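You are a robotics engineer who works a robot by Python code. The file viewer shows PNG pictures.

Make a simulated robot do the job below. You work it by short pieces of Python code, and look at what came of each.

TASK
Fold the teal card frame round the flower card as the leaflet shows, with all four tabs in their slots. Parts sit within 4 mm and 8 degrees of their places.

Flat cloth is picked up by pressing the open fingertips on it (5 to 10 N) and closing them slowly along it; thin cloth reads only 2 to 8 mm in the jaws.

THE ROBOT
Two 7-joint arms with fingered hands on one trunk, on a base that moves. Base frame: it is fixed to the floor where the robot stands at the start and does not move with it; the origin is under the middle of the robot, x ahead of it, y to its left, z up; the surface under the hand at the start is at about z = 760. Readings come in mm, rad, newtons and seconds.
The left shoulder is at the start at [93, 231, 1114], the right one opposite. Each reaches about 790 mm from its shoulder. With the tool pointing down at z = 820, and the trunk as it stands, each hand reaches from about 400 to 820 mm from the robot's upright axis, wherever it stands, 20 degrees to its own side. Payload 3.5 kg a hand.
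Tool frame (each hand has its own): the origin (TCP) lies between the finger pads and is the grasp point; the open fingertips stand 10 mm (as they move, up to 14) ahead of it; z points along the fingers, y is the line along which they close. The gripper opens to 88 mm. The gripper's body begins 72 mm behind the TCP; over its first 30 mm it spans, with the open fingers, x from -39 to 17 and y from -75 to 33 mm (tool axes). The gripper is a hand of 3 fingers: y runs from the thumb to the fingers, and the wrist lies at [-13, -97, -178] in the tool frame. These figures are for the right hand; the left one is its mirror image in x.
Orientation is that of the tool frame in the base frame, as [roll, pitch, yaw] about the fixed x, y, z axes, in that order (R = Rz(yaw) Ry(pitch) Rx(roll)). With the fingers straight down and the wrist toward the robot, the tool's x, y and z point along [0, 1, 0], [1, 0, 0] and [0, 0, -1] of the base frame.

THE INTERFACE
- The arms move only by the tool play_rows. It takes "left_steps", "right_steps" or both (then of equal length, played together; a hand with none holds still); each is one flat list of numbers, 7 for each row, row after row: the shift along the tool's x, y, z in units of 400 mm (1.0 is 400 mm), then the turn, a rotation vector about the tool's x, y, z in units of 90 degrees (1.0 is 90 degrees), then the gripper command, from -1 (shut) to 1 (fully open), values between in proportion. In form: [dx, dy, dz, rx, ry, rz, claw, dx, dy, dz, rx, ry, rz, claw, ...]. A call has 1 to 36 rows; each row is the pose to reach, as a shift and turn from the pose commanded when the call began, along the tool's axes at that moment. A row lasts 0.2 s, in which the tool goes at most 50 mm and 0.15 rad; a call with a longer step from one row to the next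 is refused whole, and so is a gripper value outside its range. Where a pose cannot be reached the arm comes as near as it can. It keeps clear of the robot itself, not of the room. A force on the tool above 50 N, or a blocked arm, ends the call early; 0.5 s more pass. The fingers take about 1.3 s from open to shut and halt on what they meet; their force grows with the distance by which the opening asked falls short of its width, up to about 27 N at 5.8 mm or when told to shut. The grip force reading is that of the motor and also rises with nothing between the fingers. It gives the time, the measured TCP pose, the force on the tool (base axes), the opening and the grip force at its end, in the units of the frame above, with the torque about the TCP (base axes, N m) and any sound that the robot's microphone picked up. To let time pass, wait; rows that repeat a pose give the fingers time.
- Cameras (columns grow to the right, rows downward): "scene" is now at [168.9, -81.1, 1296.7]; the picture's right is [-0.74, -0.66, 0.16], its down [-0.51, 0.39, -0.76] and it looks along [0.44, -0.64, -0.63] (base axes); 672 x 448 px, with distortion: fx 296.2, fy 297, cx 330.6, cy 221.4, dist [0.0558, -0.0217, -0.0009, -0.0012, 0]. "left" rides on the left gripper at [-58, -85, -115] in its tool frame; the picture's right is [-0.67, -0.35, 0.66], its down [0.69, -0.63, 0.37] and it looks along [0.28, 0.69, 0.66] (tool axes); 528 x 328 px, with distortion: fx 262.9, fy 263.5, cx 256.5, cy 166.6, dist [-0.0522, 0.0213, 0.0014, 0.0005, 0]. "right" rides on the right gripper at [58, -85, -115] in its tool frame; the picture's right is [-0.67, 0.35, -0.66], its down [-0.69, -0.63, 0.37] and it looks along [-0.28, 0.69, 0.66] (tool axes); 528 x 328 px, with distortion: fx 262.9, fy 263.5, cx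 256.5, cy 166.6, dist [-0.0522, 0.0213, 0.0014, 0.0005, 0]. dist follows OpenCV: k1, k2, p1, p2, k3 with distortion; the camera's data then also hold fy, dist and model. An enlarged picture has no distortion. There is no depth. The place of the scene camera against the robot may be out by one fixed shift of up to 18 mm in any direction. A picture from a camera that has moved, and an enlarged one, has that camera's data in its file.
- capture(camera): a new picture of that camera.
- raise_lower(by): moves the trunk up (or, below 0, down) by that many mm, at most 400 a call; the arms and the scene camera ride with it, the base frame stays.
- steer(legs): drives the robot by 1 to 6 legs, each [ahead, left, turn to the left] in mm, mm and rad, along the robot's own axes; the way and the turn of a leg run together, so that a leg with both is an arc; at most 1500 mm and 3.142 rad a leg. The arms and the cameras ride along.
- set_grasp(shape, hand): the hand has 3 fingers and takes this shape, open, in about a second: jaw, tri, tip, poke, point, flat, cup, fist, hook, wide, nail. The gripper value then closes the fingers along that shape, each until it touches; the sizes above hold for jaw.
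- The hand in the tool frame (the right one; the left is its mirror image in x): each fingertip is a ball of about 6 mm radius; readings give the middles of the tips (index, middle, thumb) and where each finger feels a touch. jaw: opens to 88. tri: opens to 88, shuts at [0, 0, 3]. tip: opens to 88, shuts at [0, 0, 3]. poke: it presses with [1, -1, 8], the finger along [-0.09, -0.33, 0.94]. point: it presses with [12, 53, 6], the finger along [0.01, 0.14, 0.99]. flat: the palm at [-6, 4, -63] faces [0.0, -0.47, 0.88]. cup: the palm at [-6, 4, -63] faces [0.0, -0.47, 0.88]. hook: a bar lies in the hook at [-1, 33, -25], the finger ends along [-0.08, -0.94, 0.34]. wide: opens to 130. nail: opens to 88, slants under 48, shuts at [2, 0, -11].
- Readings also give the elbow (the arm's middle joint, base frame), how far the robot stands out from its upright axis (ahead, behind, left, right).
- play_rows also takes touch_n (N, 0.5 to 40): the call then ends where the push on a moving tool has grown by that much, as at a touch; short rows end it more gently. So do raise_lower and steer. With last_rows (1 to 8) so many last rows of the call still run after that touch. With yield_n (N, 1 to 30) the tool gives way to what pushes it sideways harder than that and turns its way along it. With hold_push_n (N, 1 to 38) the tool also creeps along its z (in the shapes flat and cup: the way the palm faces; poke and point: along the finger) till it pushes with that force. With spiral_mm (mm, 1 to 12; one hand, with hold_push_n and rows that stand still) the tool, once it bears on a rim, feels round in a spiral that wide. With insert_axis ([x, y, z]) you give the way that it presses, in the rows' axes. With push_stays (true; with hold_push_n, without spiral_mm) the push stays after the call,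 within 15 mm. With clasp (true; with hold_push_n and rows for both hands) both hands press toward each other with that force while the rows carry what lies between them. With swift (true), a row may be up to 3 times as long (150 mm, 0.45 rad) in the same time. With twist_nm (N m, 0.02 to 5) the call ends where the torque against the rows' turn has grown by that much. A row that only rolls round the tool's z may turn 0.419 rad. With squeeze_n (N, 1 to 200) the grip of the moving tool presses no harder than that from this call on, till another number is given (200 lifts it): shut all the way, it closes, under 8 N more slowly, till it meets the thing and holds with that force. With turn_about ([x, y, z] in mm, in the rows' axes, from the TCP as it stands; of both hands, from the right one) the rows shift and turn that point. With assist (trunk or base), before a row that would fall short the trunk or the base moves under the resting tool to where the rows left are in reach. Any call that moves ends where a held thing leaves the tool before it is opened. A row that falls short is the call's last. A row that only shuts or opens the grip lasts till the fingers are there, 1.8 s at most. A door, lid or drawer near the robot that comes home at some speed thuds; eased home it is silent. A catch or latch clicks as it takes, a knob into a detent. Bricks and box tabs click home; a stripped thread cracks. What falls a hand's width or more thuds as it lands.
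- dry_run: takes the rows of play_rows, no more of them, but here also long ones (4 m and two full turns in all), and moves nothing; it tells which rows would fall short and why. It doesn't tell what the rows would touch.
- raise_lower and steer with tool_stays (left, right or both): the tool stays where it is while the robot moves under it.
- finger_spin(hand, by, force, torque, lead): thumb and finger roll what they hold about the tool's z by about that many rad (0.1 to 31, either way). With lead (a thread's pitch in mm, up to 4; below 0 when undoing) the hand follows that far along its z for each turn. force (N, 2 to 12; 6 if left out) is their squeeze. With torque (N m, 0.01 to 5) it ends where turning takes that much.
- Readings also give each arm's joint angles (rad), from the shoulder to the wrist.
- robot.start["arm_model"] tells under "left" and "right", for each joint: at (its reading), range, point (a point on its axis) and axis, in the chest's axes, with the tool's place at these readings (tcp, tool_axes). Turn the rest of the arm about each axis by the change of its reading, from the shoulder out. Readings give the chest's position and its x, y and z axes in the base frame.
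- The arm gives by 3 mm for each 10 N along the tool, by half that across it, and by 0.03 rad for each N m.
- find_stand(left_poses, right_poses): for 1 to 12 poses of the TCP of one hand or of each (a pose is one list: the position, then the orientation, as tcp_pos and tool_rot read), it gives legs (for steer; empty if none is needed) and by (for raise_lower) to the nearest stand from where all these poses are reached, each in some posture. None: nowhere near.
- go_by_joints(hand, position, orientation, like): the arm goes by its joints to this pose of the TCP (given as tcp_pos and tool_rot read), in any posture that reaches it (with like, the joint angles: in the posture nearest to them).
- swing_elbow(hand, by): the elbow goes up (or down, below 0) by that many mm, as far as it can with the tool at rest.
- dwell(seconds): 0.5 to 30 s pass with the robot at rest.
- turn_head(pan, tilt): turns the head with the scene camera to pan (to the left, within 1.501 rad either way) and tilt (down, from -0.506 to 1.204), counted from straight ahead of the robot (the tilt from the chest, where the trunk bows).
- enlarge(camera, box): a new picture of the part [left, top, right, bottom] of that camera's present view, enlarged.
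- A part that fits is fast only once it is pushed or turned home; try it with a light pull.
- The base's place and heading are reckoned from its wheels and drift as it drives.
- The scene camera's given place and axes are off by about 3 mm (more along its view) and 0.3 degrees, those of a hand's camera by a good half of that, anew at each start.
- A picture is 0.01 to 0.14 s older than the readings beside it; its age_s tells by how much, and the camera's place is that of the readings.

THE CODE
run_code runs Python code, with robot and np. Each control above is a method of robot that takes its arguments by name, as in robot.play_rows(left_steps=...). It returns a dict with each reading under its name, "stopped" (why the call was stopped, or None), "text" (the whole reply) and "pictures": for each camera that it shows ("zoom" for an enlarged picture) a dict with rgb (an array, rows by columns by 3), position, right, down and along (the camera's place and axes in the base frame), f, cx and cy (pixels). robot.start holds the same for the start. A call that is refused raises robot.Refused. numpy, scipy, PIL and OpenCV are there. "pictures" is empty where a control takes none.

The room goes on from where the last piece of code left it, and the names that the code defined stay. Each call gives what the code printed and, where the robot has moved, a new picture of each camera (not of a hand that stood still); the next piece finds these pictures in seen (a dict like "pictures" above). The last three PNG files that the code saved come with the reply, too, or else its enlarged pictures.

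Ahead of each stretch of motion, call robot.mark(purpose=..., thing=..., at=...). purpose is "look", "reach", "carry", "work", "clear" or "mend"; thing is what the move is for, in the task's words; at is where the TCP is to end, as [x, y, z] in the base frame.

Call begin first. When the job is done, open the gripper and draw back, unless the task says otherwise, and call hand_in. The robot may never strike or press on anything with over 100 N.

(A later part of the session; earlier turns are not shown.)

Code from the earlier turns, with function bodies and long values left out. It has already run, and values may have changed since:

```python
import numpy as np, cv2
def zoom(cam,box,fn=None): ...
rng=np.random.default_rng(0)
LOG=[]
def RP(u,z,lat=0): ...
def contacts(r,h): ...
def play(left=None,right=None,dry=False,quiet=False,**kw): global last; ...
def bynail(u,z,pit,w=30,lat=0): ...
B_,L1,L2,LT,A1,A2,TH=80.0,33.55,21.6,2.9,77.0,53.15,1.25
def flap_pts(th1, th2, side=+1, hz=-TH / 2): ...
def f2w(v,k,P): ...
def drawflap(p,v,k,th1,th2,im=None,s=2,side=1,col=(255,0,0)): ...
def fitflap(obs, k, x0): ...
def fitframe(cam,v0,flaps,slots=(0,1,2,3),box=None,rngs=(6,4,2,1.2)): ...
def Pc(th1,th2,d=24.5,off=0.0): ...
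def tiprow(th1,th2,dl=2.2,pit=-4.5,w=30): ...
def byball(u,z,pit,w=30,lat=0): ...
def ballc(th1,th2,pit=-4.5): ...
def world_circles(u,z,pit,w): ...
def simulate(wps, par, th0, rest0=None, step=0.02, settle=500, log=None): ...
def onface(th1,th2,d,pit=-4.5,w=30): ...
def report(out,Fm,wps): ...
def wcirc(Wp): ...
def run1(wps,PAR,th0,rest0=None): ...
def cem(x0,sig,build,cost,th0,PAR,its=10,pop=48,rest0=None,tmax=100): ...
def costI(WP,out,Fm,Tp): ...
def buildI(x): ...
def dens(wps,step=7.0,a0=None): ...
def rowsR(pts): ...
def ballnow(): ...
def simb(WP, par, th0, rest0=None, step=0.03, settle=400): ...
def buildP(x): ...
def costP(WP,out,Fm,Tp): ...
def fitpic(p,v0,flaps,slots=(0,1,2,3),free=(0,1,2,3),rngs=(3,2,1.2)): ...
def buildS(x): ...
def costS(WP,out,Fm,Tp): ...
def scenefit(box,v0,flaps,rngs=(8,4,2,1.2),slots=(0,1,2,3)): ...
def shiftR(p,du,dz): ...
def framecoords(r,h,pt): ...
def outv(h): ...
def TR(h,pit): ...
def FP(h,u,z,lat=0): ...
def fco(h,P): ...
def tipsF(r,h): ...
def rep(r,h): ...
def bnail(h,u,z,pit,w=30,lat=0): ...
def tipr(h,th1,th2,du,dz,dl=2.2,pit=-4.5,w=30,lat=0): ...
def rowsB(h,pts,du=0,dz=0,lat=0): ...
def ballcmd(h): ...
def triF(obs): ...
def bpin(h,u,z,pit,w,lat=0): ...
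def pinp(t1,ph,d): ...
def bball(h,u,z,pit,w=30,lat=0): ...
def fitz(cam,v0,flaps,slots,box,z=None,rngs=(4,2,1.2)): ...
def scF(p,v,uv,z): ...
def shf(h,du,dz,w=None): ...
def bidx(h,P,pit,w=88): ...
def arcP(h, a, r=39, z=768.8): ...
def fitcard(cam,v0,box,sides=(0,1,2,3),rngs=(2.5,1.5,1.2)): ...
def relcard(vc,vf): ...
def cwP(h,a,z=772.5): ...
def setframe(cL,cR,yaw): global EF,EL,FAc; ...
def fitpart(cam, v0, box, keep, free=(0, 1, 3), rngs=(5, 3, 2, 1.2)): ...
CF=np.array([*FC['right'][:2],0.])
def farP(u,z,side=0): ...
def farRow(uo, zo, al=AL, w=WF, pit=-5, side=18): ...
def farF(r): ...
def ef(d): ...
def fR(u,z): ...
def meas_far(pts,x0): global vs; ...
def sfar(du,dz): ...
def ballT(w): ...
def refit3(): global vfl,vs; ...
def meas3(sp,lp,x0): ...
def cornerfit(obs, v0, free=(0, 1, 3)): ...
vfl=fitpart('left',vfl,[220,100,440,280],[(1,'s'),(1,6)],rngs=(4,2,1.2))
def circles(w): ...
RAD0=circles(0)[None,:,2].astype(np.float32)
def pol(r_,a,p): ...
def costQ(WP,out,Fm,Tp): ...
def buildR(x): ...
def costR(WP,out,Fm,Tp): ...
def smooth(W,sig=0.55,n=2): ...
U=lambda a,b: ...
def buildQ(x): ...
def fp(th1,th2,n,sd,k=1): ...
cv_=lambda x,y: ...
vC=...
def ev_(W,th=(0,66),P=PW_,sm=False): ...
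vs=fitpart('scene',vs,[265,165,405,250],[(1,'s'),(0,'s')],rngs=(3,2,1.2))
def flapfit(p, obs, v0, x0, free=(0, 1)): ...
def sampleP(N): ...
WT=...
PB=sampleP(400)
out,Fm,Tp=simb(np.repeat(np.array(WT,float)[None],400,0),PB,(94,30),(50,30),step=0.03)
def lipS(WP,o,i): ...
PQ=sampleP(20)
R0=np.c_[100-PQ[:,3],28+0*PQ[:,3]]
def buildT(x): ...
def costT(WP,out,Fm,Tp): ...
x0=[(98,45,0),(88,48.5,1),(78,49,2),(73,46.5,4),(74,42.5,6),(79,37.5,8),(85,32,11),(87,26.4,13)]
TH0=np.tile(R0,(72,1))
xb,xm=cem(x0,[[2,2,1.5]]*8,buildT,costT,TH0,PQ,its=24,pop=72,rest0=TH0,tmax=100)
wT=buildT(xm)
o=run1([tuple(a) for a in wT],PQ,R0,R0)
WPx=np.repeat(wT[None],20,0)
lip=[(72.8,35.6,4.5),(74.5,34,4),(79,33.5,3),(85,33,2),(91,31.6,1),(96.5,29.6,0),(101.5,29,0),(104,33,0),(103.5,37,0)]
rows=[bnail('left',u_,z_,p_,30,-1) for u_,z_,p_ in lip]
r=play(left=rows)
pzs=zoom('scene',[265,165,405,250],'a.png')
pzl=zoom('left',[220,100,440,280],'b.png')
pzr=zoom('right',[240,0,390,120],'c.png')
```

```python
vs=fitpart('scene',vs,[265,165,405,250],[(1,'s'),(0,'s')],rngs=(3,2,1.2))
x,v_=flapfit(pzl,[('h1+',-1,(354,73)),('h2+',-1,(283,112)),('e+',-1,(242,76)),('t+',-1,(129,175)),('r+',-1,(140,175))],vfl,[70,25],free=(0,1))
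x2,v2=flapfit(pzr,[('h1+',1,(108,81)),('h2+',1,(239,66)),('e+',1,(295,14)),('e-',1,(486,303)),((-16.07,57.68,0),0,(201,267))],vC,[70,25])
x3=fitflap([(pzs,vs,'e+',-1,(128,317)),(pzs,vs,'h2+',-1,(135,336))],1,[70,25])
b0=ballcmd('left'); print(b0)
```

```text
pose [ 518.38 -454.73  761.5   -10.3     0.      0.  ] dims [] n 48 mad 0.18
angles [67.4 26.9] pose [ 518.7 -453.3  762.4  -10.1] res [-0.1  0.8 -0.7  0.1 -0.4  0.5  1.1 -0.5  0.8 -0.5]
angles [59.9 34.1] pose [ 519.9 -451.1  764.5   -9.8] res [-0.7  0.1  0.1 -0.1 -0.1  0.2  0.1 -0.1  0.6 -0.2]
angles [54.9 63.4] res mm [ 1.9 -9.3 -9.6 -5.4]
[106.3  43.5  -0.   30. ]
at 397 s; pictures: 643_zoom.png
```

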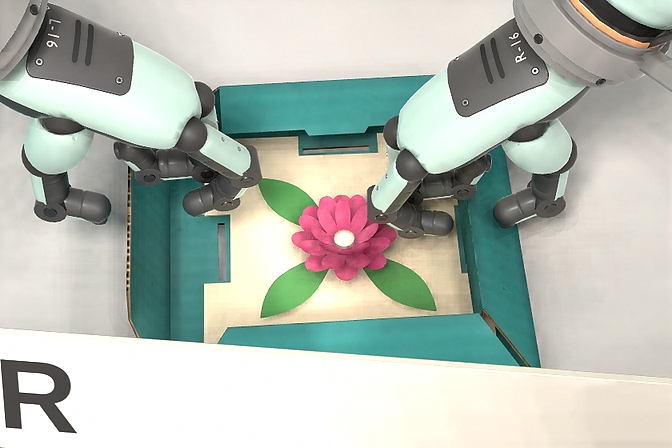

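```python
def sampleP(N):
    U=lambda a,b: rng.uniform(a,b,N)
    return np.c_[U(0.25,1.0),22*U(1.2,2.2),22+0*U(0,1),U(30,42),U(-1.8,1.8),U(-0.3,2.8),U(23.5,24.5),U(0.9,1.5)]
PQ=sampleP(24)
def buildT(x): return np.array([(106.3,43.5,0,30)]+[(a[0],min(a[1],50.5),np.clip(a[2],-2,14),30) for a in x])
def costT(WP,out,Fm,Tp):
    rs=out[-1][1]; mx=np.max([o[0][:,1] for o in out],0)
    c=(np.maximum(146-mx,0)/10)**2+(np.maximum(45-rs[:,0],0)/10)**2+(np.maximum(Fm-4.5,0)/2)**2+(np.maximum(Tp-120,0)/60)**2+(np.maximum(mx-160,0)/4)**2
    for j,o in enumerate(out[:-1]):
        c+=(np.maximum(np.minimum(54-o[2][:,0],24-o[2][:,1]),0)/2)**2
        if j>=1: s_=lipS(WP,o,j+1); c+=(np.maximum(6-s_,0)/3)**2+(np.maximum(s_-18,0)/3)**2
    for i in range(1,WP.shape[1]):
        cu,cz=wcirc(WP[:,i]); fl=np.where(cu<25+RAD0*0.6,16,np.where(cu<85,3,-1)); c+=(np.maximum(fl+RAD0-cz,0)**2).sum(1)+(np.maximum(6-cu,0)**2).sum(1)/4
    L=np.hypot(np.diff(WP[:,:,0],axis=1),np.diff(WP[:,:,1],axis=1)).sum(1)
    return c+L/50+0.002*(np.diff(WP[:,:,2],axis=1)**2).sum(1)
x0=[(100,47,0),(90,49,1),(80,49,2),(73,46.5,4),(71.5,42,6),(76,38,8),(83,34,11),(86.5,26.8,13)]
o=run1([tuple(a) for a in buildT(x0)],PQ,(66,28),(66,28))
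xb,xm=cem(x0,[[1.2,1.2,1]]*8,buildT,costT,(66,28),PQ,its=20,pop=72,rest0=(66,28),tmax=100); wT=buildT(xm); print(wT.round(1).tolist())
o=run1([tuple(a) for a in wT],PQ,(66,28),(66,28)); WPx=np.repeat(wT[None],len(PQ),0)
for j,q in enumerate(o[:-1]): print(lipS(WPx,q,j+1).round())
```

```text
[100.  47.   0.  30.]  66/ 27  66/ 27  66/ 27  66/ 27  66/ 27  66/ 27  66/ 27  67/ 28  67/ 28  66/ 27  66/ 27  66/ 27  66/ 27  66/ 27  66/ 27  67/ 28  66/ 27  66/ 27  66/ 28  66/ 28  66/ 28  66/ 27  66/ 27  66/ 27
[90. 49.  1. 30.]  76/ 32  75/ 33  73/ 31  75/ 32  74/ 32  74/ 32  75/ 31  78/ 32  77/ 32  76/ 32  74/ 32  74/ 31  73/ 32  74/ 30  75/ 31  76/ 32  74/ 31  74/ 33  76/ 32  76/ 33  75/ 33  73/ 32  74/ 31  74/ 31
[80. 49.  2. 30.]  87/ 36  84/ 39  83/ 36  86/ 36  85/ 35  85/ 36  86/ 35  89/ 35  88/ 37  86/ 37  85/ 35  84/ 35  82/ 39  85/ 34  86/ 35  87/ 37  84/ 35  83/ 40  88/ 36  87/ 38  85/ 38  83/ 37  85/ 35  85/ 35
[73. 46.  4. 30.]  95/ 44  91/ 48  89/ 46  93/ 45  91/ 45  92/ 46  93/ 44  97/ 42  95/ 44  94/ 46  92/ 44  91/ 41  88/ 49  94/ 40  93/ 45  94/ 44  91/ 44  89/ 49  95/ 43  94/ 46  92/ 46  89/ 48  91/ 44  91/ 44
[72. 42.  6. 30.] 102/ 43  89/ 72  87/ 69  91/ 69  89/ 70  90/ 72  91/ 68  95/ 68  93/ 68  99/ 52  89/ 70  98/ 41  93/ 54 102/ 37  91/ 74  92/ 67  88/ 70  93/ 59  94/ 70  92/ 71  93/ 62  89/ 67  96/ 49  89/ 69
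[76. 38.  8. 30.] 102/ 42  80/100  77/ 97  81/100  79/100  80/105  81/102  86/105  84/101  89/ 98  80/101  98/ 35  96/ 45 100/ 41  82/111  82/ 98  78/ 99  84/ 90  84/107  83/104  83/ 97  79/ 98  95/ 50  79/ 99
[83. 34. 11. 30.]  97/ 66  67/124  64/118  68/126  66/124  67/131  68/128  73/137  71/129  74/142  66/125  92/ 26  91/ 67  93/ 71  69/141  70/123  65/121  70/121  71/137  70/133  70/125  65/122  79/ 63  65/123
[86. 27. 13. 30.]  90/ 97  57/154  56/153  57/155  54/153  55/158  54/154  57/156  59/157  54/156  55/155  85/ 38  87/ 92  86/102  52/158  59/153  56/155  55/149  55/156  56/156  56/152  55/154  62/138  55/154
[86. 27. 13. 30.]  90/ 97  56/154  56/153  57/155  54/152  54/158  53/153  56/156  59/157  54/155  55/154  87/ 26  87/ 93  86/102  52/158  58/153  56/155  54/148  55/156  56/155  56/151  54/153  62/139  55/154
rest              66/ 57  66/123  66/120  66/114  66/112  66/118  66/114  66/124  66/120  66/118  66/123  66/ 27  66/ 51  66/ 62  66/120  66/119  66/123  66/108  66/123  66/121  66/118  66/116  66/103  66/123
Fmax [11.4  3.5  3.6  6.3  3.5  7.9  4.2  8.9  7.8 13.6  4.2 15.6 15.4 13.2  8.8  4.6  4.8  3.9  6.8  5.3  3.6  3.9 23.9  3.8]
tip [29. 45. 36. 35. 24. 42. 23. 38. 44. 36. 38. 32. 29. 29. 31. 37. 44. 29. 32. 38. 33. 35. 27. 33.]
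cost 18.298096678063928 its 20 57
[[106.3, 43.5, 0.0, 30.0], [100.6, 48.8, 2.4, 30.0], [93.0, 48.5, 2.0, 30.0], [80.7, 49.9, 2.3, 30.0], [70.6, 42.4, 4.4, 30.0], [71.1, 40.7, 3.1, 30.0], [65.4, 36.6, 0.6, 30.0], [84.3, 36.0, 10.9, 30.0], [93.8, 20.6, 14.0, 30.0]]
[101.  49.   2.  30.]  66/ 27  66/ 27  66/ 27  66/ 27  66/ 27  66/ 27  66/ 27  66/ 28  66/ 28  66/ 27  66/ 27  66/ 27  66/ 27  66/ 27  66/ 27  66/ 28  66/ 27  66/ 27  66/ 27  66/ 27  66/ 27  66/ 27  66/ 27  66/ 27
[93. 49.  2. 30.]  71/ 34  70/ 35  69/ 33  70/ 36  70/ 32  69/ 35  71/ 33  73/ 36  71/ 38  71/ 35  70/ 33  69/ 33  69/ 33  69/ 33  70/ 33  72/ 36  69/ 33  70/ 34  72/ 34  71/ 35  71/ 34  69/ 33  70/ 33  70/ 32
[81. 50.  2. 30.]  85/ 36  83/ 39  82/ 36  84/ 36  83/ 35  83/ 36  84/ 35  87/ 35  86/ 37  85/ 37  84/ 35  82/ 34  81/ 38  84/ 34  84/ 35  85/ 36  83/ 35  82/ 39  86/ 35  85/ 37  84/ 38  82/ 37  83/ 35  83/ 34
[71. 42.  4. 30.] 103/ 44  89/ 72  89/ 65  91/ 69  90/ 68  90/ 73  93/ 65  95/ 69  93/ 68 100/ 52  90/ 71  98/ 41  94/ 54 103/ 38  93/ 71  92/ 67  88/ 70  93/ 59  94/ 71  92/ 71  95/ 60  91/ 63  97/ 49  89/ 70
[71. 41.  3. 30.] 105/ 42  88/ 81  87/ 75  89/ 79  89/ 78  88/ 83  91/ 76  93/ 80  92/ 78  99/ 59  88/ 80 100/ 40  95/ 56 105/ 36  91/ 84  91/ 77  86/ 80  92/ 67  92/ 82  91/ 82  93/ 71  89/ 74  97/ 53  87/ 80
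[65. 37.  1. 30.] 118/ 34  97/ 92  96/ 89  98/ 91  97/ 92  97/ 97 100/ 91 103/ 91 101/ 88 107/ 81  97/ 93 113/ 35 103/ 73 118/ 29 100/101  99/ 87  95/ 92 100/ 82 102/ 94 100/ 93 101/ 84  97/ 89 105/ 72  96/ 92
[84. 36. 11. 30.]  94/ 65  63/113  62/107  64/113  63/112  63/116  65/115  69/122  67/116  72/125  63/113  86/ 65  69/104  90/ 70  66/125  65/112  61/110  67/107  67/122  66/119  68/112  64/109  70/110  62/111
[94. 21. 14. 30.]  79/127  40/171  38/167  39/169  36/166  38/172  36/167  40/172  41/170  38/172  39/170  74/122  38/163  75/131  35/171  42/169  39/169  39/165  39/172  40/172  41/169  38/167  37/166  38/168
[94. 21. 14. 30.]  79/127  40/171  38/166  39/169  36/165  37/172  36/166  40/172  41/170  38/172  38/169  74/122  37/163  75/131  34/171  42/169  38/169  39/165  39/172  40/172  41/169  37/167  37/165  38/167
rest              78/ 87  66/140  66/134  66/128  66/125  66/132  66/127  71/140  66/133  70/135  66/138  81/ 90  66/122  78/ 90  66/133  66/135  66/137  66/125  68/139  66/137  68/136  66/130  69/129  66/137
Fmax [ 2.9  3.   3.2  3.6  3.1  4.5  3.5  5.5  4.5 10.2  3.2 10.5  4.4  3.8  8.3  3.2  3.3  3.3  5.1  3.5  3.3  3.6  5.5  3. ]
tip [19. 35. 40. 32. 26. 43. 26. 31. 30. 20. 38. 33. 34. 18. 30. 33. 44. 30. 32. 34. 28. 37. 31. 35.]
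[14. 14. 14. 14. 14. 14. 14. 14. 14. 14. 14. 14. 14. 14. 14. 14. 14. 14. 14. 14. 14. 14. 14. 14.]
[12. 13. 13. 13. 13. 13. 13. 12. 12. 12. 13. 13. 13. 13. 13. 12. 13. 13. 12. 12. 12. 13. 13. 13.]
[13. 13. 14. 13. 14. 14. 13. 12. 12. 13. 13. 14. 14. 13. 13. 13. 14. 14. 12. 13. 13. 14. 14. 14.]
[ 6. 12. 12. 11. 11. 12. 10.  9. 10.  7. 12.  8. 10.  6. 10. 10. 13. 10.  9. 10.  9. 11.  8. 12.]
[ 4. 12. 12. 11. 11. 12. 10.  8.  9.  6. 12.  6.  8.  4. 10. 10. 13.  9.  9. 10.  9. 11.  7. 12.]
[ 2. 12. 13. 11. 11. 11. 10.  8.  9.  6. 12.  4.  8.  2.  9. 10. 13. 10.  9. 10.  9. 12.  7. 12.]
[-6. 12. 12. 11. 12. 11. 10.  8.  9.  6. 12. -2.  8. -4.  9. 10. 13. 10.  9. 10.  9. 11.  7. 12.]
[ 1. 13. 14. 13. 14. 13. 14. 13. 13. 13. 13.  1. 14.  3. 14. 13. 13. 13. 13. 13. 13. 14. 14. 14.]
at 397 s; pictures: none, as the robot has not moved
```

```python
PB=sampleP(500)
def ev2(W):
    W=np.array([(106.3,43.5,0,30)]+[tuple(a)+(30,) for a in W],float); WPx=np.repeat(W[None],len(PB),0)
    out,Fm,Tp=simb(WPx,PB,(66,28),(66,28),step=0.03); mx=np.max([o[0][:,1] for o in out],0)
    print('ok %.2f'%((mx>140)&(out[-1][1][:,0]>45)).mean(),'F',np.percentile(Fm,[50,90]).round(1))
    for j,q in enumerate(out[:-1]): print('  ',W[j+1][:3],'th1',np.percentile(q[0][:,0],[5,50,95]).round(),'th2',np.percentile(q[0][:,1],[5,50,95]).round(),'s',np.percentile(lipS(WPx,q,j+1),[5,50,95]).round(),'tip',np.median(q[2],0).round(),'F',np.percentile(np.hypot(*q[3].T),[50,90]).round(1))
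ev2([(100,48.5,1),(90,51,2),(80,52,3),(71,51,4),(66,48,5),(65,44.5,6),(67.5,41,7),(73,38,8),(80,35,10),(85.5,31,12),(87,26.8,13)])
ev2([(100,48.5,1),(90,51.5,2),(80,53,3),(71,52.5,4),(67,50,5),(67,46,6),(69.5,42,7),(74,39,8),(80,35.5,10),(85.5,31,12),(87,26.8,13)])
ev2([(100,48.5,1),(90,51.5,2),(80,53,5),(72,53,8),(68.5,50,11),(69.5,46,13),(72,42.5,13),(76,39,13),(81,35.5,13),(85.5,31,13),(87,26.8,13)])
```

```text
ok 0.95 F [2.7 5.6]
   [100.   48.5   1. ] th1 [66. 66. 67.] th2 [28. 28. 29.] s [14. 14. 14.] tip [92. 55.] F [0.  0.1]
   [90. 51.  2.] th1 [73. 75. 76.] th2 [32. 33. 34.] s [14. 15. 15.] tip [82. 56.] F [0.3 0.3]
   [80. 52.  3.] th1 [82. 84. 86.] th2 [35. 37. 40.] s [15. 16. 16.] tip [71. 54.] F [0.4 0.6]
   [71. 51.  4.] th1 [90. 92. 94.] th2 [39. 42. 46.] s [15. 16. 17.] tip [62. 51.] F [0.6 0.8]
   [66. 48.  5.] th1 [94. 96. 99.] th2 [46. 49. 53.] s [14. 16. 17.] tip [56. 47.] F [0.9 1. ]
   [65.  44.5  6. ] th1 [ 93.  96. 100.] th2 [54. 62. 66.] s [13. 15. 16.] tip [54. 43.] F [1.8 2.1]
   [67.5 41.   7. ] th1 [ 86.  90. 102.] th2 [57. 83. 87.] s [ 8. 14. 16.] tip [56. 37.] F [2.  2.6]
   [73. 38.  8.] th1 [76. 80. 92.] th2 [ 86. 103. 109.] s [ 7. 14. 16.] tip [62. 32.] F [1.9 2.7]
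   [80. 35. 10.] th1 [63. 67. 79.] th2 [113. 119. 128.] s [ 7. 14. 16.] tip [69. 28.] F [1.8 2.5]
   [85.5 31.  12. ] th1 [51. 56. 66.] th2 [126. 135. 145.] s [ 9. 14. 16.] tip [75. 23.] F [1.8 2.8]
   [87.  26.8 13. ] th1 [48. 53. 58.] th2 [140. 152. 159.] s [12. 14. 16.] tip [78. 17.] F [2.5 3.4]
ok 0.90 F [2.2 8.8]
   [100.   48.5   1. ] th1 [66. 66. 67.] th2 [28. 28. 29.] s [14. 14. 14.] tip [92. 55.] F [0.  0.1]
   [90.  51.5  2. ] th1 [73. 74. 76.] th2 [32. 33. 34.] s [14. 15. 16.] tip [82. 56.] F [0.3 0.3]
   [80. 53.  3.] th1 [81. 83. 85.] th2 [35. 37. 40.] s [16. 17. 18.] tip [72. 54.] F [0.4 0.5]
   [71.  52.5  4. ] th1 [88. 90. 93.] th2 [39. 42. 46.] s [17. 18. 19.] tip [63. 51.] F [0.6 0.7]
   [67. 50.  5.] th1 [91. 94. 96.] th2 [45. 49. 52.] s [16. 18. 19.] tip [59. 48.] F [0.8 0.9]
   [67. 46.  6.] th1 [88. 92. 97.] th2 [52. 63. 67.] s [13. 16. 18.] tip [57. 44.] F [1.7 2. ]
   [69.5 42.   7. ] th1 [ 81.  85. 100.] th2 [52. 85. 89.] s [ 8. 15. 18.] tip [59. 39.] F [1.8 2.6]
   [74. 39.  8.] th1 [ 72.  77. 101.] th2 [ 42. 101. 106.] s [ 2. 15. 18.] tip [63. 34.] F [1.7 3.1]
   [80.  35.5 10. ] th1 [61. 65. 95.] th2 [ 59. 117. 124.] s [-2. 15. 18.] tip [70. 29.] F [1.7 3.2]
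   [85.5 31.  12. ] th1 [49. 54. 89.] th2 [ 81. 134. 145.] s [-5. 15. 17.] tip [75. 24.] F [1.7 3.3]
   [87.  26.8 13. ] th1 [45. 52. 86.] th2 [ 98. 150. 158.] s [-3. 14. 17.] tip [78. 17.] F [2.1 3.1]
ok 0.90 F [ 2.5 10.7]
   [100.   48.5   1. ] th1 [66. 66. 67.] th2 [28. 28. 29.] s [14. 14. 14.] tip [92. 55.] F [0.  0.1]
   [90.  51.5  2. ] th1 [73. 74. 76.] th2 [32. 33. 34.] s [14. 15. 16.] tip [82. 56.] F [0.3 0.3]
   [80. 53.  5.] th1 [81. 83. 85.] th2 [35. 37. 40.] s [16. 17. 17.] tip [72. 54.] F [0.4 0.5]
   [72. 53.  8.] th1 [87. 89. 92.] th2 [38. 42. 45.] s [17. 18. 19.] tip [64. 52.] F [0.5 0.7]
   [68.5 50.  11. ] th1 [88. 91. 94.] th2 [48. 51. 55.] s [16. 17. 18.] tip [60. 49.] F [1.  1.1]
   [69.5 46.  13. ] th1 [83. 88. 95.] th2 [50. 67. 72.] s [12. 15. 18.] tip [59. 44.] F [1.8 2.1]
   [72.  42.5 13. ] th1 [77. 81. 97.] th2 [49. 85. 90.] s [ 7. 15. 18.] tip [61. 40.] F [1.9 2.7]
   [76. 39. 13.] th1 [68. 73. 97.] th2 [ 46. 102. 108.] s [ 2. 14. 18.] tip [65. 34.] F [1.8 4.5]
   [81.  35.5 13. ] th1 [59. 64. 92.] th2 [ 55. 117. 124.] s [-2. 14. 17.] tip [70. 30.] F [1.7 4.4]
   [85.5 31.  13. ] th1 [49. 55. 86.] th2 [ 46. 134. 146.] s [-6. 14. 17.] tip [75. 24.] F [1.8 5. ]
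   [87.  26.8 13. ] th1 [45. 53. 81.] th2 [ 52. 151. 158.] s [-5. 14. 17.] tip [78. 17.] F [2.3 3.4]
at 397 s; pictures: none, as the robot has not moved
```

```python
WT=[(103,46.5,0.5),(97,49,1),(90,50.5,2),(83,51.3,2.7),(76,51.2,3.4),(70.5,50.2,4),(66.3,47.6,5),(65.2,44.3,6),(67,41.2,7),(70,39.3,7.5),(73,38,8),(76.5,36.5,9),(80,35,10),(83,33.2,11),(85.5,31,12),(87,26.8,13)]
rows=[bball('left',*a_,30,-1) for a_ in WT]
robot.mark(purpose='work',thing='left flap of the teal card frame: crease the strip',at=rows[-1][0].round(1).tolist())
r=play(left=rows[:9]); rep(r,'left')
pzs=zoom('scene',[265,165,405,250],'a.png'); pzl=zoom('left',[220,100,440,280],'b.png'); pzr=zoom('right',[240,0,390,120],'c.png')
```

```text
t 399.4 stopped: None chest [8.6, -325.7, 1113.6]
left [526.3, -401.8, 789.7] yaw -100.5 pitch 7.0 roll 0.1 F [-0.5, -0.5, 2.9] w 30.3 g 0.1 tips [[-0.4, 20.8, -10.7], [8.1, -2.8, -39.3], [-1.1, -21.3, -12.7]] q [1.9, 0.77, -2.28, 1.49, -0.41, 0.46, 1.75] clear leaf 86
  > left_touch: [-, -, [2.1, -16.2, -6.0]]
  > right_still pressing with: 11
  > right_touch: [-, [-7.9, 1.8, -21.3], [-1.2, -11.1, -5.7]]
  > left joints allow a turn about the tool's z of: [1.745, -0.524]
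  > stops so far: 2
left tcp [46.9 28.6 -2. ] nail [63.9 35.  -1.9] {'index': [25.0, 36.7, -2.5], 'middle': [44.9, 68.0, 6.0], 'thumb': [66.5, 43.8, -3.0]} Fu -0.6 Fz 2.9 touch [None, None, [2.1, -16.2, -6.0]]
at 399 s; pictures: scene, left, a.png, b.png, c.png
```

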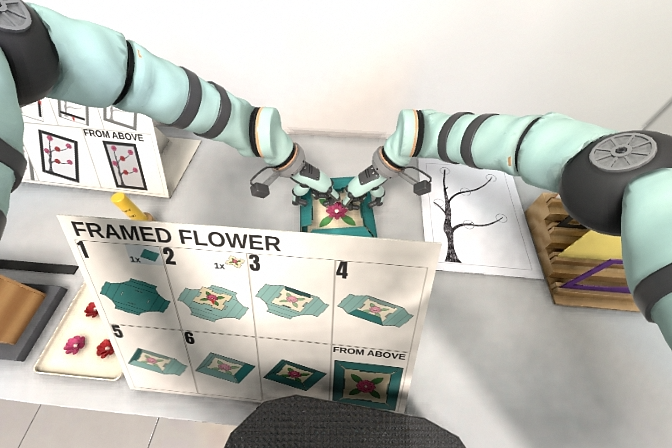

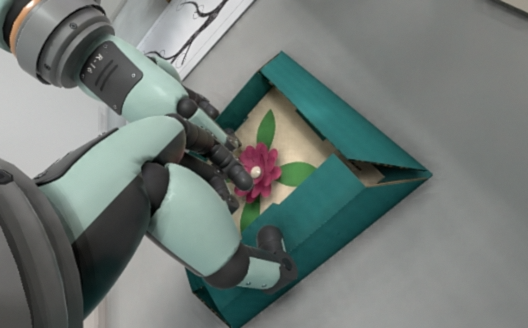

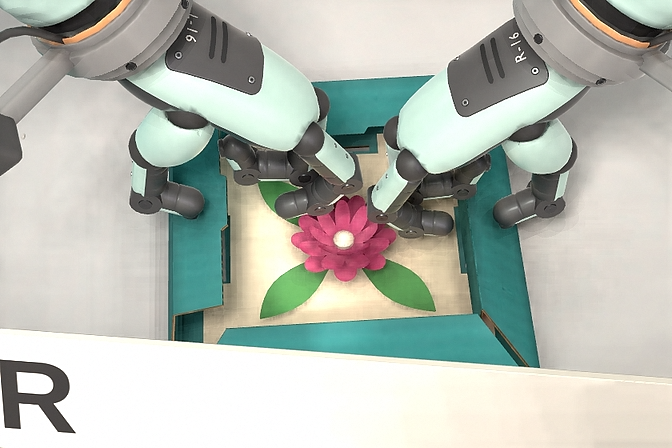

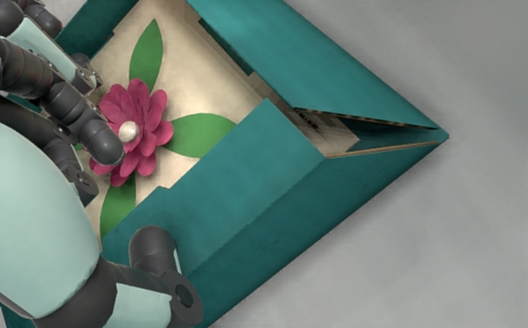

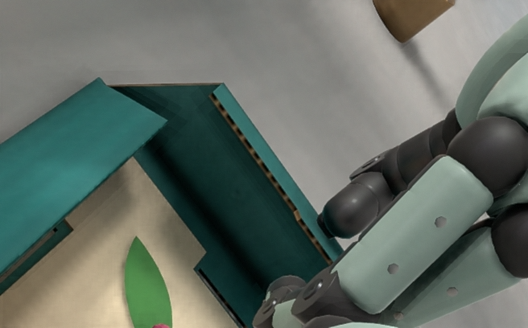

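```python
x,v_=flapfit(pzl,[('h1+',-1,(441,141)),('h2+',-1,(326,159)),('e+',-1,(265,97)),('t+',-1,(159,186)),('r+',-1,(169,188))],vfl,[98,80],free=(0,1))
if x[1]>65:
    r=play(left=rows[9:]+[rows[-1]]); rep(r,'left')
    pzs=zoom('scene',[265,165,405,250],'a.png'); pzl=zoom('left',[220,100,440,280],'b.png'); pzr=zoom('right',[240,0,390,120],'c.png')
```

```text
angles [99.2 67.8] pose [ 519.2 -452.8  762.4  -10.1] res [-0.3  0.4  0.1 -0.4  0.5  0.1  0.  -0.4 -0.3  0.5]
t 401.3 stopped: None chest [8.6, -325.7, 1113.5]
left [530.7, -379.4, 774.3] yaw -99.9 pitch 12.7 roll 0.1 F [0.4, -0.5, 2.0] w 30.7 g 0.1 tips [[-0.4, 20.8, -10.7], [8.1, -2.8, -39.3], [-0.6, -22.0, -10.8]] q [1.93, 0.72, -2.37, 1.48, -0.43, 0.46, 1.8] clear leaf 86
  > left_touch: [-, -, [-0.9, -22.6, -5.3]]
  > right_still pressing with: 11
  > right_touch: [-, [-8.1, 0.5, -20.6], [-1.0, -11.1, -6.1]]
  > left joints allow a turn about the tool's z of: [1.396, -0.349]
  > stops so far: 2
left tcp [69.8 13.2 -1.6] nail [86.2 21.3 -1.6] {'index': [47.1, 19.1, -1.9], 'middle': [63.9, 52.2, 6.5], 'thumb': [88.9, 28.6, -2.2]} Fu -0.4 Fz 2.0 touch [None, None, [-0.9, -22.6, -5.3]]
at 401 s; pictures: scene, left, a.png, b.png, c.png
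```

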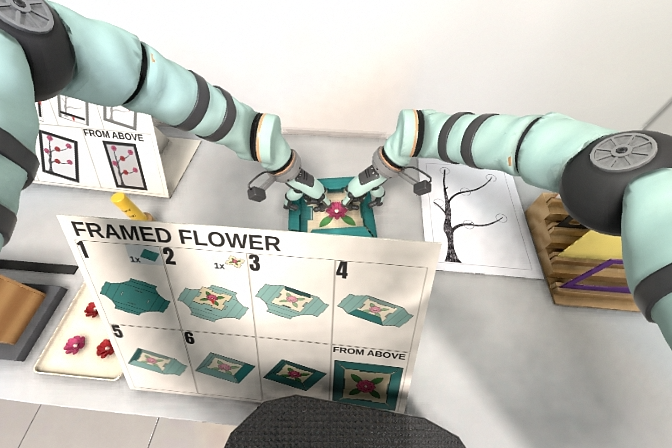

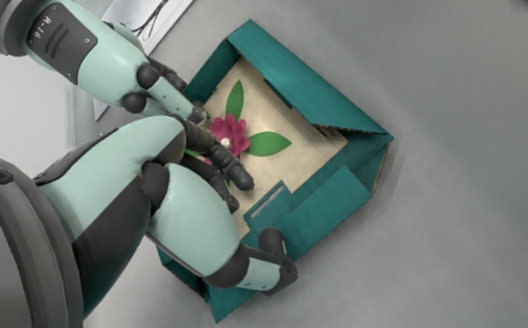

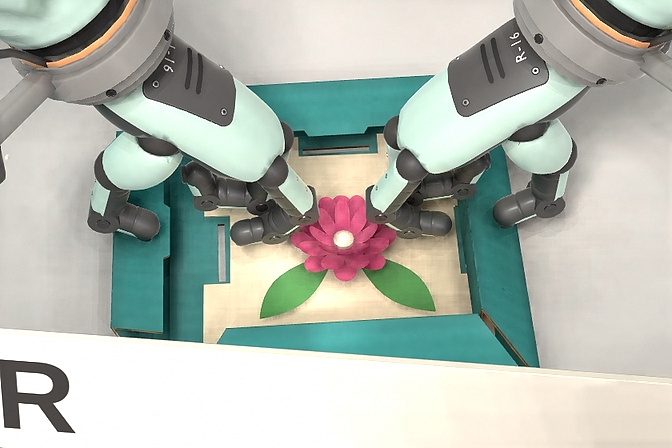

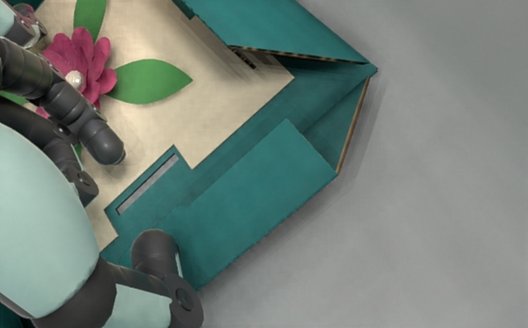

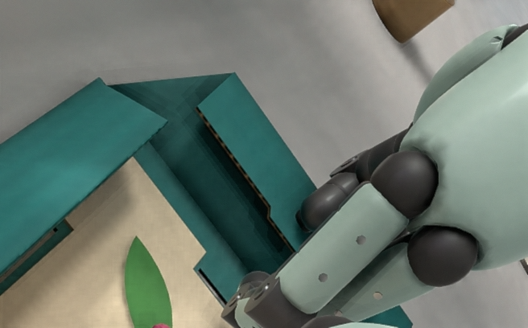

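```python
x,v_=flapfit(pzl,[('h1+',1,(365,80)),('g2+',-1,(334,173)),('e+',-1,(287,119)),((-16.07,57.68,0),0,(179,158)),((16.07,57.68,0),0,(120,215))],vfl,[55,145],free=(0,1))
x2,v2=flapfit(pzr,[('h1+',1,(108,84)),('g2+',-1,(233,73)),('e+',-1,(198,107)),('t+',-1,(269,217)),((-16.07,57.68,0),0,(199,269))],vC,[55,145])
x3=fitflap([(pzs,vs,'e+',-1,(164,332)),(pzs,vs,'g2+',-1,(111,327))],1,[55,145])
CFn=CF.copy()
for j in range(66,74):
    q=LOG[j]; print(j,q['clock'],q['right_tcp_pos'],np.degrees(q['right_tool_rot']).round(1),q['right_gripper_width'],q['right_contact_force'],'L',q['left_tcp_pos'],np.degrees(q['left_tool_rot']).round(1),q['left_gripper_width']); farF(q); print('   q',q['right_joint angles'])
```

```text
angles [ 51.7 148.6] pose [ 520.6 -451.3  762.4  -10.1] res [ 0.9 -1.9 -0.   0.  -0.4  0.4 -0.3  0.7 -1.   0.9]
angles [ 43.2 152.7] pose [ 520.  -452.6  764.5   -9.8] res [-0.7 -0.2  0.   0.1 -0.3  0.   0.3  0.   0.9  0. ]
angles [ 51.4 149. ] res mm [-1.  -0.4  0.2 -1.1]
66 314.3 [502.7, -547.4, 777.1] [175.4  -0.3 171.7] 30.4 [0.7, 0.8, -1.2] L [530.3, -365.6, 781.2] [178.    0.1  -8.4] 82.0
{'index': [2.7, 28.9, 87.2], 'middle': [10.7, 55.4, 113.5], 'thumb': [3.9, 26.3, 128.3]} Fu 0.5 Fz -1.2 w 30.4 None
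   q [1.606, 0.483, -1.845, 0.88, -0.674, 1.087, 1.208]
67 325.0 [583.7, -469.8, 790.8] [175.    0.2 129.8] 25.7 [-0.5, 0.6, 0.4] L [532.0, -334.7, 759.9] [-179.5    0.1   -8.4] 30.0
{'index': [80.6, 41.2, 2.0], 'middle': [70.3, 69.1, 26.0], 'thumb': [55.0, 38.8, 31.8]} Fu -0.6 Fz 0.4 w 25.7 None
   q [1.794, 0.278, -2.096, 0.944, -0.463, 0.328, 2.279]
68 326.5 [581.8, -470.5, 791.7] [175.    0.2 129.8] 25.7 [0.1, 0.3, 0.1] L [531.9, -337.6, 756.6] [-179.9    0.1   -8.4] 29.9
{'index': [78.8, 42.1, 3.0], 'middle': [68.6, 70.0, 27.1], 'thumb': [53.3, 39.7, 32.8]} Fu 0.0 Fz -0.1 w 25.7 None
   q [1.792, 0.276, -2.094, 0.939, -0.464, 0.332, 2.278]
69 329.0 [580.2, -470.4, 773.7] [175.    0.2 129.8] 25.8 [-1.0, 0.3, 1.3] L [532.1, -337.1, 756.7] [180.    0.1  -8.4] 30.3
{'index': [77.2, 24.1, 3.2], 'middle': [67.0, 52.0, 27.3], 'thumb': [51.7, 21.7, 33.0]} Fu 0.0 Fz 0.3 w 25.8 [None, None, [-2.2, -14.8, -5.6]]
   q [1.749, 0.257, -2.084, 0.901, -0.466, 0.328, 2.251]
70 330.8 [579.8, -469.1, 767.7] [175.    0.4 129.8] 27.9 [0.5, -0.3, 0.9] L [532.5, -335.8, 757.8] [180.    0.1  -8.4] 29.9
{'index': [77.8, 18.9, 1.7], 'middle': [66.3, 46.0, 26.0], 'thumb': [51.1, 17.4, 31.6]} Fu 0.0 Fz 0.6 w 27.9 [[3.9, 16.7, -5.7], None, [-1.7, -14.7, -5.1]]
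   q [1.731, 0.246, -2.08, 0.881, -0.468, 0.33, 2.241]
71 332.3 [578.4, -468.8, 765.8] [175.    0.4 129.8] 27.2 [1.2, -0.3, 0.8] L [532.7, -335.6, 757.4] [180.    0.1  -8.4] 30.9
{'index': [76.1, 15.7, 1.1], 'middle': [64.8, 44.1, 25.9], 'thumb': [50.2, 14.1, 31.5]} Fu 0.6 Fz 1.3 w 27.2 [[4.3, 17.2, -3.3], None, [-2.7, -16.2, -4.7]]
   q [1.73, 0.248, -2.082, 0.887, -0.466, 0.319, 2.243]
72 333.7 [579.0, -469.3, 763.4] [174.9   0.3 129.8] 27.1 [0.8, 0.0, 6.3] L [532.6, -336.0, 757.5] [180.    0.1  -8.4] 30.2
{'index': [75.8, 14.5, 2.2], 'middle': [65.5, 41.7, 26.4], 'thumb': [51.0, 12.5, 32.9]} Fu 1.0 Fz 5.3 w 27.1 [[3.5, 16.5, -4.8], None, [-1.9, -16.1, -8.6]]
   q [1.721, 0.244, -2.077, 0.878, -0.466, 0.319, 2.238]
73 337.4 [499.3, -571.9, 762.5] [175.4   0.2 171.8] 30.5 [0.9, 0.5, -0.1] L [530.0, -361.7, 761.0] [-179.5    0.1   -8.4] 30.7
{'index': [3.5, 13.6, 111.8], 'middle': [11.4, 40.8, 138.3], 'thumb': [4.4, 11.2, 155.2]} Fu 0.8 Fz -0.1 w 30.5 None
   q [1.562, 0.497, -1.829, 0.833, -0.696, 1.124, 1.138]
at 401 s; pictures: none, as the robot has not moved
```

```python
WG=[(89.5,24.5,13,30),(91.5,22.8,13,30),(91.5,22.8,13,30),(90,26.5,12,30),(88,32,10,30),(88,37.5,7,30),(92,41,4,30),(98,41.5,2,30),(103.5,39,0.5,30),(105.5,34,0,30),(104.5,29,0,30)]
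o=run1([(87,26.8,13,30)]+WG,sampleP(12),(52,149),(66,118))
rows=[bball('left',*a_,-1) for a_ in WG]
robot.mark(purpose='work',thing='left flap of the teal card frame: set the crease, thumb behind the wall',at=rows[-1][0].round(1).tolist())
r=play(left=rows); rep(r,'left')
pzs=zoom('scene',[265,165,405,250],'a.png'); pzl=zoom('left',[220,100,440,280],'b.png'); pzr=zoom('right',[240,0,390,120],'c.png')
```

```text
[90. 24. 13. 30.]  45/154  46/156  46/153  45/157  45/154  45/155  46/151  46/154  46/153  46/152  46/151  46/157
[92. 23. 13. 30.]  40/157  41/160  41/156  40/160  40/157  40/157  41/154  41/158  41/157  41/155  41/154  41/161
[92. 23. 13. 30.]  40/157  41/159  41/156  40/159  40/157  40/157  41/154  41/158  41/156  41/155  41/154  41/161
[90. 26. 12. 30.]  43/145  44/148  44/145  43/148  45/146  44/145  44/142  46/147  44/146  45/144  44/142  44/149
[88 32 10 30]  53/131  52/133  53/130  53/134  56/133  52/128  56/129  56/133  54/131  55/129  52/126  54/135
[88. 38.  7. 30.]  64/124  64/120  64/118  64/128  65/127  65/118  65/123  65/124  65/124  65/125  65/118  64/122
[92 41  4 30]  65/124  65/119  65/118  65/128  65/127  65/118  65/123  65/124  65/124  65/125  65/118  65/122
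[98. 42.  2. 30.]  65/124  65/119  65/118  65/128  65/127  65/118  65/123  65/124  65/124  65/125  65/118  65/122
[104.  39.   0.  30.]  65/124  65/119  65/118  65/128  65/127  65/118  65/123  65/124  65/124  65/125  65/118  65/122
[106.  34.   0.  30.]  65/124  65/119  65/118  65/128  65/127  65/118  65/123  65/124  65/124  65/125  65/118  65/122
[104.  29.   0.  30.]  65/127  65/119  65/118  65/128  65/127  68/128  65/123  65/124  65/124  65/125  67/125  65/122
[104.  29.   0.  30.]  65/126  65/119  65/118  65/128  65/127  66/127  65/123  65/124  65/124  65/125  66/124  65/122
rest              66/124  66/119  66/117  66/128  66/127  66/118  66/123  66/124  66/124  66/125  66/117  66/122
Fmax [2.4 2.4 1.4 3.7 2.  2.2 1.9 1.7 1.6 1.8 1.7 3.6]
tip [0. 0. 0. 0. 0. 0. 0. 0. 0. 0. 0. 0.]
t 404.0 stopped: None chest [8.7, -325.3, 1113.6]
left [533.0, -364.3, 781.5] yaw -100.2 pitch -0.1 roll -0.1 F [0.0, 0.7, 1.3] w 30.7 g 0.0 tips [[-0.4, 20.8, -10.7], [8.1, -2.8, -39.3], [-0.6, -22.0, -10.8]] q [1.75, 0.95, -2.14, 1.53, -0.4, 0.48, 1.55] clear leaf 59
  > left_touch: [-, -, [-0.6, -17.2, -7.2]]
  > right_still pressing with: 11
  > right_touch: [-, [-7.9, 1.5, -21.2], [-1.0, -11.2, -5.9]]
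  > left joints allow a turn about the tool's z of: [4.887, -2.967]
  > stops so far: 2
left tcp [85.  20.4 -1.9] nail [102.9  24.7  -1.9] {'index': [64.3, 31.1, -2.4], 'middle': [87.9, 59.7, 6.2], 'thumb': [107.1, 31.2, -2.5]} Fu 0.7 Fz 1.3 touch [None, None, [-0.6, -17.2, -7.2]]
at 404 s; pictures: scene, left, a.png, b.png, c.png
```

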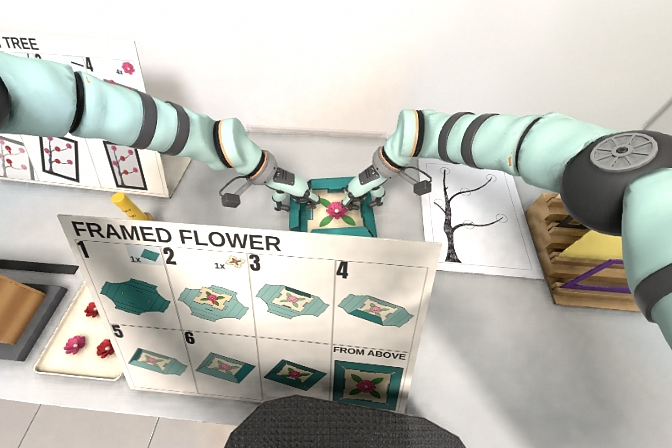

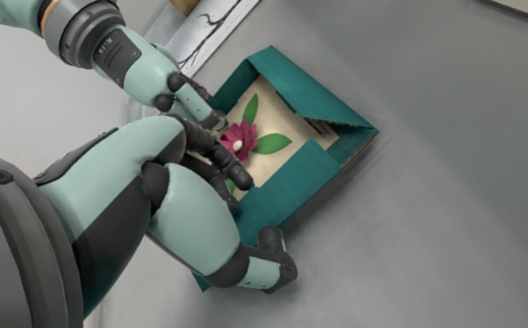

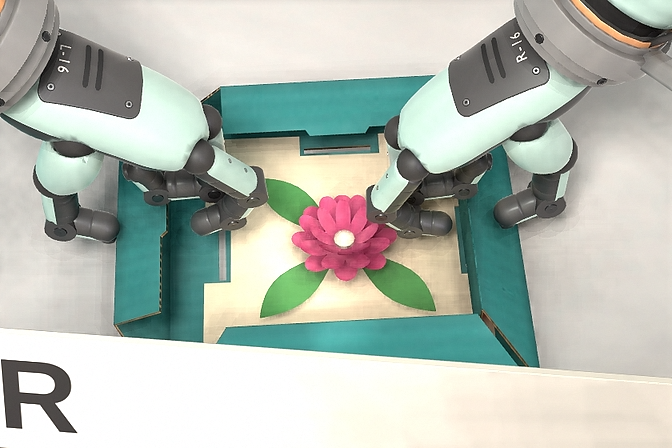

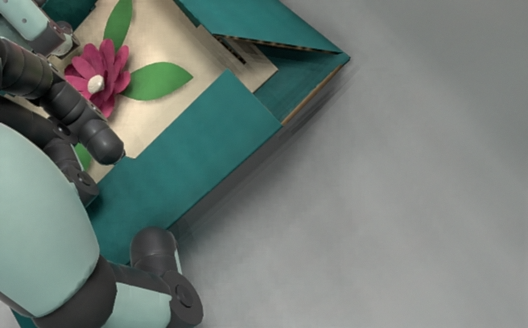

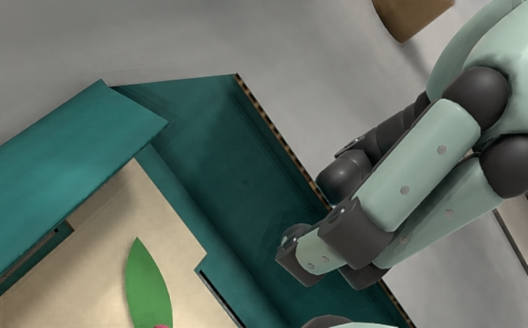

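```python
vs=fitpart('scene',vs,[265,165,405,250],[(1,'s'),(0,'s')],rngs=(3,2,1.2))
x,v_=flapfit(pzl,[('h1+',-1,(343,66)),('g2+',-1,(281,122)),('e+',-1,(227,69)),('t+',-1,(125,156)),('r+',-1,(135,158))],vfl,[55,105],free=(0,1))
x2,v2=flapfit(pzr,[('h1+',1,(108,85)),('h2+',1,(235,74)),('e+',1,(235,76)),((-16.07,57.68,0),0,(200,270))],vC,[55,105])
x3=fitflap([(pzs,vs,'e+',-1,(160,312)),(pzs,vs,'g2+',-1,(114,324)),(pzs,vs,'t+',-1,(166,232))],1,[55,105]); print(Pc(*x3,0),Pc(*x3))
z=zoom('scene',[275,190,325,235],'a.png'); z=zoom('right',[300,40,380,120],'b.png')
```

```text
pose [ 518.33 -454.82  761.5   -10.56    0.      0.  ] dims [] n 47 mad 0.20
angles [ 54.8 108. ] pose [ 522.  -451.1  762.4  -10.1] res [ 0.3 -0.5 -0.6  0.3  0.2 -0.6  0.4 -0.1 -0.4  0.8]
angles [ 46.2 109.3] pose [ 520.6 -452.6  764.5   -9.8] res [-0.5  0.  -0.  -0.  -0.2 -0.2  0.9  0.1]
angles [ 53.1 109.2] res mm [-0.1 -0.2 -0.6 -0.5  0.4 -0. ]
[100.13931883  26.83300835] [76.80014775 34.28506133]
at 404 s; pictures: a.png, b.png
```

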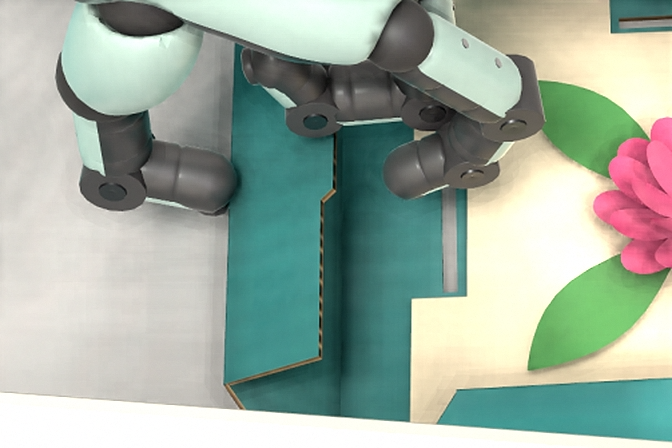

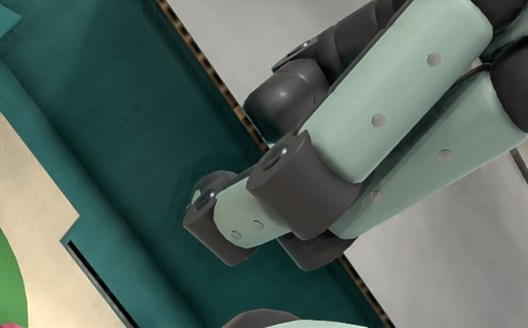

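```python
def sampleP2(N):
    U=lambda a,b: rng.uniform(a,b,N)
    return np.c_[U(0.3,0.8),22*U(1.2,2.2),22+0*U(0,1),U(40,48),U(0,2.5),U(0.5,2.8),24.5+0*U(0,1),U(0.9,1.5)]
PB=sampleP2(200)
def ev3(W,th,rest):
    W=np.array(W,float); out,Fm,Tp=simb(np.repeat(W[None],len(PB),0),PB,th,rest,step=0.03); print('F',np.percentile(Fm,[50,90]).round(1),'Tip',np.percentile(Tp,[50,90]).round())
    for j,q in enumerate(out[:-1]): print('  ',W[j+1],'th1',np.percentile(q[0][:,0],[5,50,95]).round(),'th2',np.percentile(q[0][:,1],[5,50,95]).round(),'tip u',np.percentile(q[2][:,0],[5,50,95]).round(1),'z',np.percentile(q[2][:,1],[5,50,95]).round(1),'F',np.median(q[3],0).round(1))
    return out
WP1=[(108,28,0,30),(107.5,24.5,-1,30),(103,23,-1,30),(97,23.5,-1,30),(91,24.5,0,30),(85,25.5,2,30),(79.5,26,4,30),(75.5,26,6,30),(73.5,25.7,7,30)]
WP2=[(73.5,25.7,7,20),(73.5,25.7,8,11.2),(73.3,25.5,12,11.2),(73,25,16,11.2),(71.5,22,16,11.2),(70.3,19,16,11.2),(69.5,16,16,11.2)]
o=ev3(WP1+WP2,(58,109),(60,109))
```

```text
F [ 9.4 13.5] Tip [227. 266.]
   [107.5  24.5  -1.   30. ] th1 [59. 59. 59.] th2 [109. 109. 109.] tip u [73.1 73.2 73.5] z [33.8 33.8 34. ] F [0. 0.]
   [103.  23.  -1.  30.] th1 [60. 60. 60.] th2 [109. 109. 109.] tip u [72.8 72.9 73. ] z [33.7 33.8 33.8] F [0. 0.]
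   [97.  23.5 -1.  30. ] th1 [65. 67. 69.] th2 [109. 109. 109.] tip u [67.6 68.8 70. ] z [32.2 32.6 33. ] F [-0.5 -0.3]
   [91.  24.5  0.  30. ] th1 [76. 78. 80.] th2 [109. 109. 109.] tip u [61.5 62.7 63.8] z [29.1 29.8 30.5] F [-1.  -0.8]
   [85.  25.5  2.  30. ] th1 [88. 90. 92.] th2 [109. 109. 109.] tip u [55.8 56.8 57.8] z [24.6 25.6 26.4] F [-1.2 -0.6]
   [79.5 26.   4.  30. ] th1 [ 99. 101. 104.] th2 [109. 109. 109.] tip u [51.4 52.3 53.1] z [19.3 20.5 21.6] F [-1.7  0.6]
   [75.5 26.   6.  30. ] th1 [108. 110. 112.] th2 [109. 109. 109.] tip u [48.8 49.5 50.2] z [14.8 16.2 17.4] F [-2.1  0.9]
   [73.5 25.7  7.  30. ] th1 [112. 114. 117.] th2 [109. 109. 109.] tip u [47.8 48.4 49. ] z [12.4 13.9 15.1] F [-2.1  0.7]
   [73.5 25.7  7.  20. ] th1 [112. 114. 117.] th2 [109. 109. 109.] tip u [47.8 48.4 48.9] z [12.3 13.8 15. ] F [-1.8  0.6]
   [73.5 25.7  8.  11.2] th1 [112. 114. 116.] th2 [118. 122. 126.] tip u [50.9 52.6 54.3] z [ 9.3 10.4 11.4] F [-1.4  0.3]
   [73.3 25.5 12.  11.2] th1 [113. 115. 117.] th2 [123. 127. 130.] tip u [52.4 54.1 55.7] z [8.  9.  9.9] F [-0.9 -0.5]
   [73.  25.  16.  11.2] th1 [113. 116. 118.] th2 [127. 131. 134.] tip u [54.  55.5 57.1] z [6.8 7.8 8.7] F [-0.6 -1. ]
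   [71.5 22.  16.  11.2] th1 [119. 122. 125.] th2 [128. 132. 135.] tip u [53.9 55.4 56.8] z [3.8 5.  6. ] F [ 0.  -2.9]
   [70.3 19.  16.  11.2] th1 [126. 129. 132.] th2 [129. 133. 136.] tip u [53.9 55.5 56.7] z [0.7 2.  3. ] F [ 0.3 -3.4]
   [69.5 16.  16.  11.2] th1 [131. 134. 137.] th2 [131. 134. 137.] tip u [54.5 55.8 56.9] z [-1.5 -0.5  0.7] F [ 3.5 -8.9]
at 404 s; pictures: none, as the robot has not moved
```

```python
WP1=[(108,28.3,0,30),(107.5,25,-1,30),(103,23.8,-1,30),(97,25,-1,30),(91,26.8,0,30),(85,27.6,2,30),(80,27.2,4,30),(76,26.2,6,30),(74,25.4,7,30)]
o=ev3(WP1,(58,109),(60,109))
rows=[bball('left',*a_,-1) for a_ in WP1]
robot.mark(purpose='work',thing='left flap of the teal card frame: push the wall over',at=rows[-1][0].round(1).tolist())
r=play(left=rows); rep(r,'left'); rep(r,'right')
pzs=zoom('scene',[265,165,405,250],'a.png'); pzl=zoom('left',[220,100,440,280],'b.png'); pzr=zoom('right',[240,0,390,120],'c.png')
```

```text
F [2.  2.6] Tip [13. 75.]
   [107.5  25.   -1.   30. ] th1 [59. 59. 59.] th2 [109. 109. 109.] tip u [73.1 73.3 73.6] z [33.8 33.8 34. ] F [0. 0.]
   [103.   23.8  -1.   30. ] th1 [59. 60. 60.] th2 [109. 109. 109.] tip u [72.8 72.9 73.1] z [33.7 33.8 33.8] F [0. 0.]
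   [97. 25. -1. 30.] th1 [66. 68. 70.] th2 [109. 109. 109.] tip u [67.1 68.2 69.4] z [32.  32.5 32.8] F [-0.5 -0.3]
   [91.  26.8  0.  30. ] th1 [77. 79. 81.] th2 [109. 109. 109.] tip u [61.1 62.1 63.2] z [28.9 29.5 30.1] F [-0.8 -0.3]
   [85.  27.6  2.  30. ] th1 [88. 90. 92.] th2 [109. 109. 109.] tip u [55.8 56.8 57.7] z [24.6 25.5 26.3] F [-1.1 -0.3]
   [80.  27.2  4.  30. ] th1 [ 98. 100. 102.] th2 [109. 109. 109.] tip u [51.9 52.8 53.6] z [20.1 21.2 22.2] F [-1.4 -0.6]
   [76.  26.2  6.  30. ] th1 [106. 109. 111.] th2 [109. 109. 109.] tip u [49.2 49.9 50.6] z [15.5 16.9 18. ] F [-1.4 -1.1]
   [74.  25.4  7.  30. ] th1 [111. 113. 116.] th2 [109. 109. 109.] tip u [48.  48.6 49.2] z [12.8 14.4 15.6] F [-1.2 -1.5]
t 406.3 stopped: None chest [8.7, -325.5, 1113.5]
left [527.8, -393.8, 774.0] yaw -100.2 pitch 6.8 roll 0.2 F [0.0, 1.4, 1.8] w 30.8 g 0.0 tips [[-0.4, 20.8, -10.7], [8.1, -2.8, -39.3], [-0.6, -22.0, -10.8]] q [1.86, 0.78, -2.27, 1.48, -0.4, 0.44, 1.72] clear leaf 77
  > left_touch: [-, -, [1.1, -17.9, -4.7]]
  > right_still pressing with: 11
  > right_touch: [-, [-7.9, 0.9, -21.4], [-1.5, -10.8, -5.8]]
  > left joints allow a turn about the tool's z of: [1.571, -2.793]
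  > stops so far: 2
left tcp [55.1 12.9 -1.9] nail [72.3 19.3 -1.9] {'index': [33.2, 21.1, -2.4], 'middle': [53.2, 52.3, 6.1], 'thumb': [75.7, 26.2, -2.5]} Fu 1.4 Fz 1.8 touch [None, None, [1.1, -17.9, -4.7]]
right tcp [59.   3.4  4.2] nail [70.5  9.   4.5] {'index': [43.3, 11.9, 1.6], 'middle': [56.7, 43.4, 11.7], 'thumb': [73.9, 16.4, 2.0]} Fu 0.5 Fz 11.6 touch [None, [-7.9, 0.9, -21.4], [-1.5, -10.8, -5.8]]
at 406 s; pictures: scene, left, a.png, b.png, c.png
```

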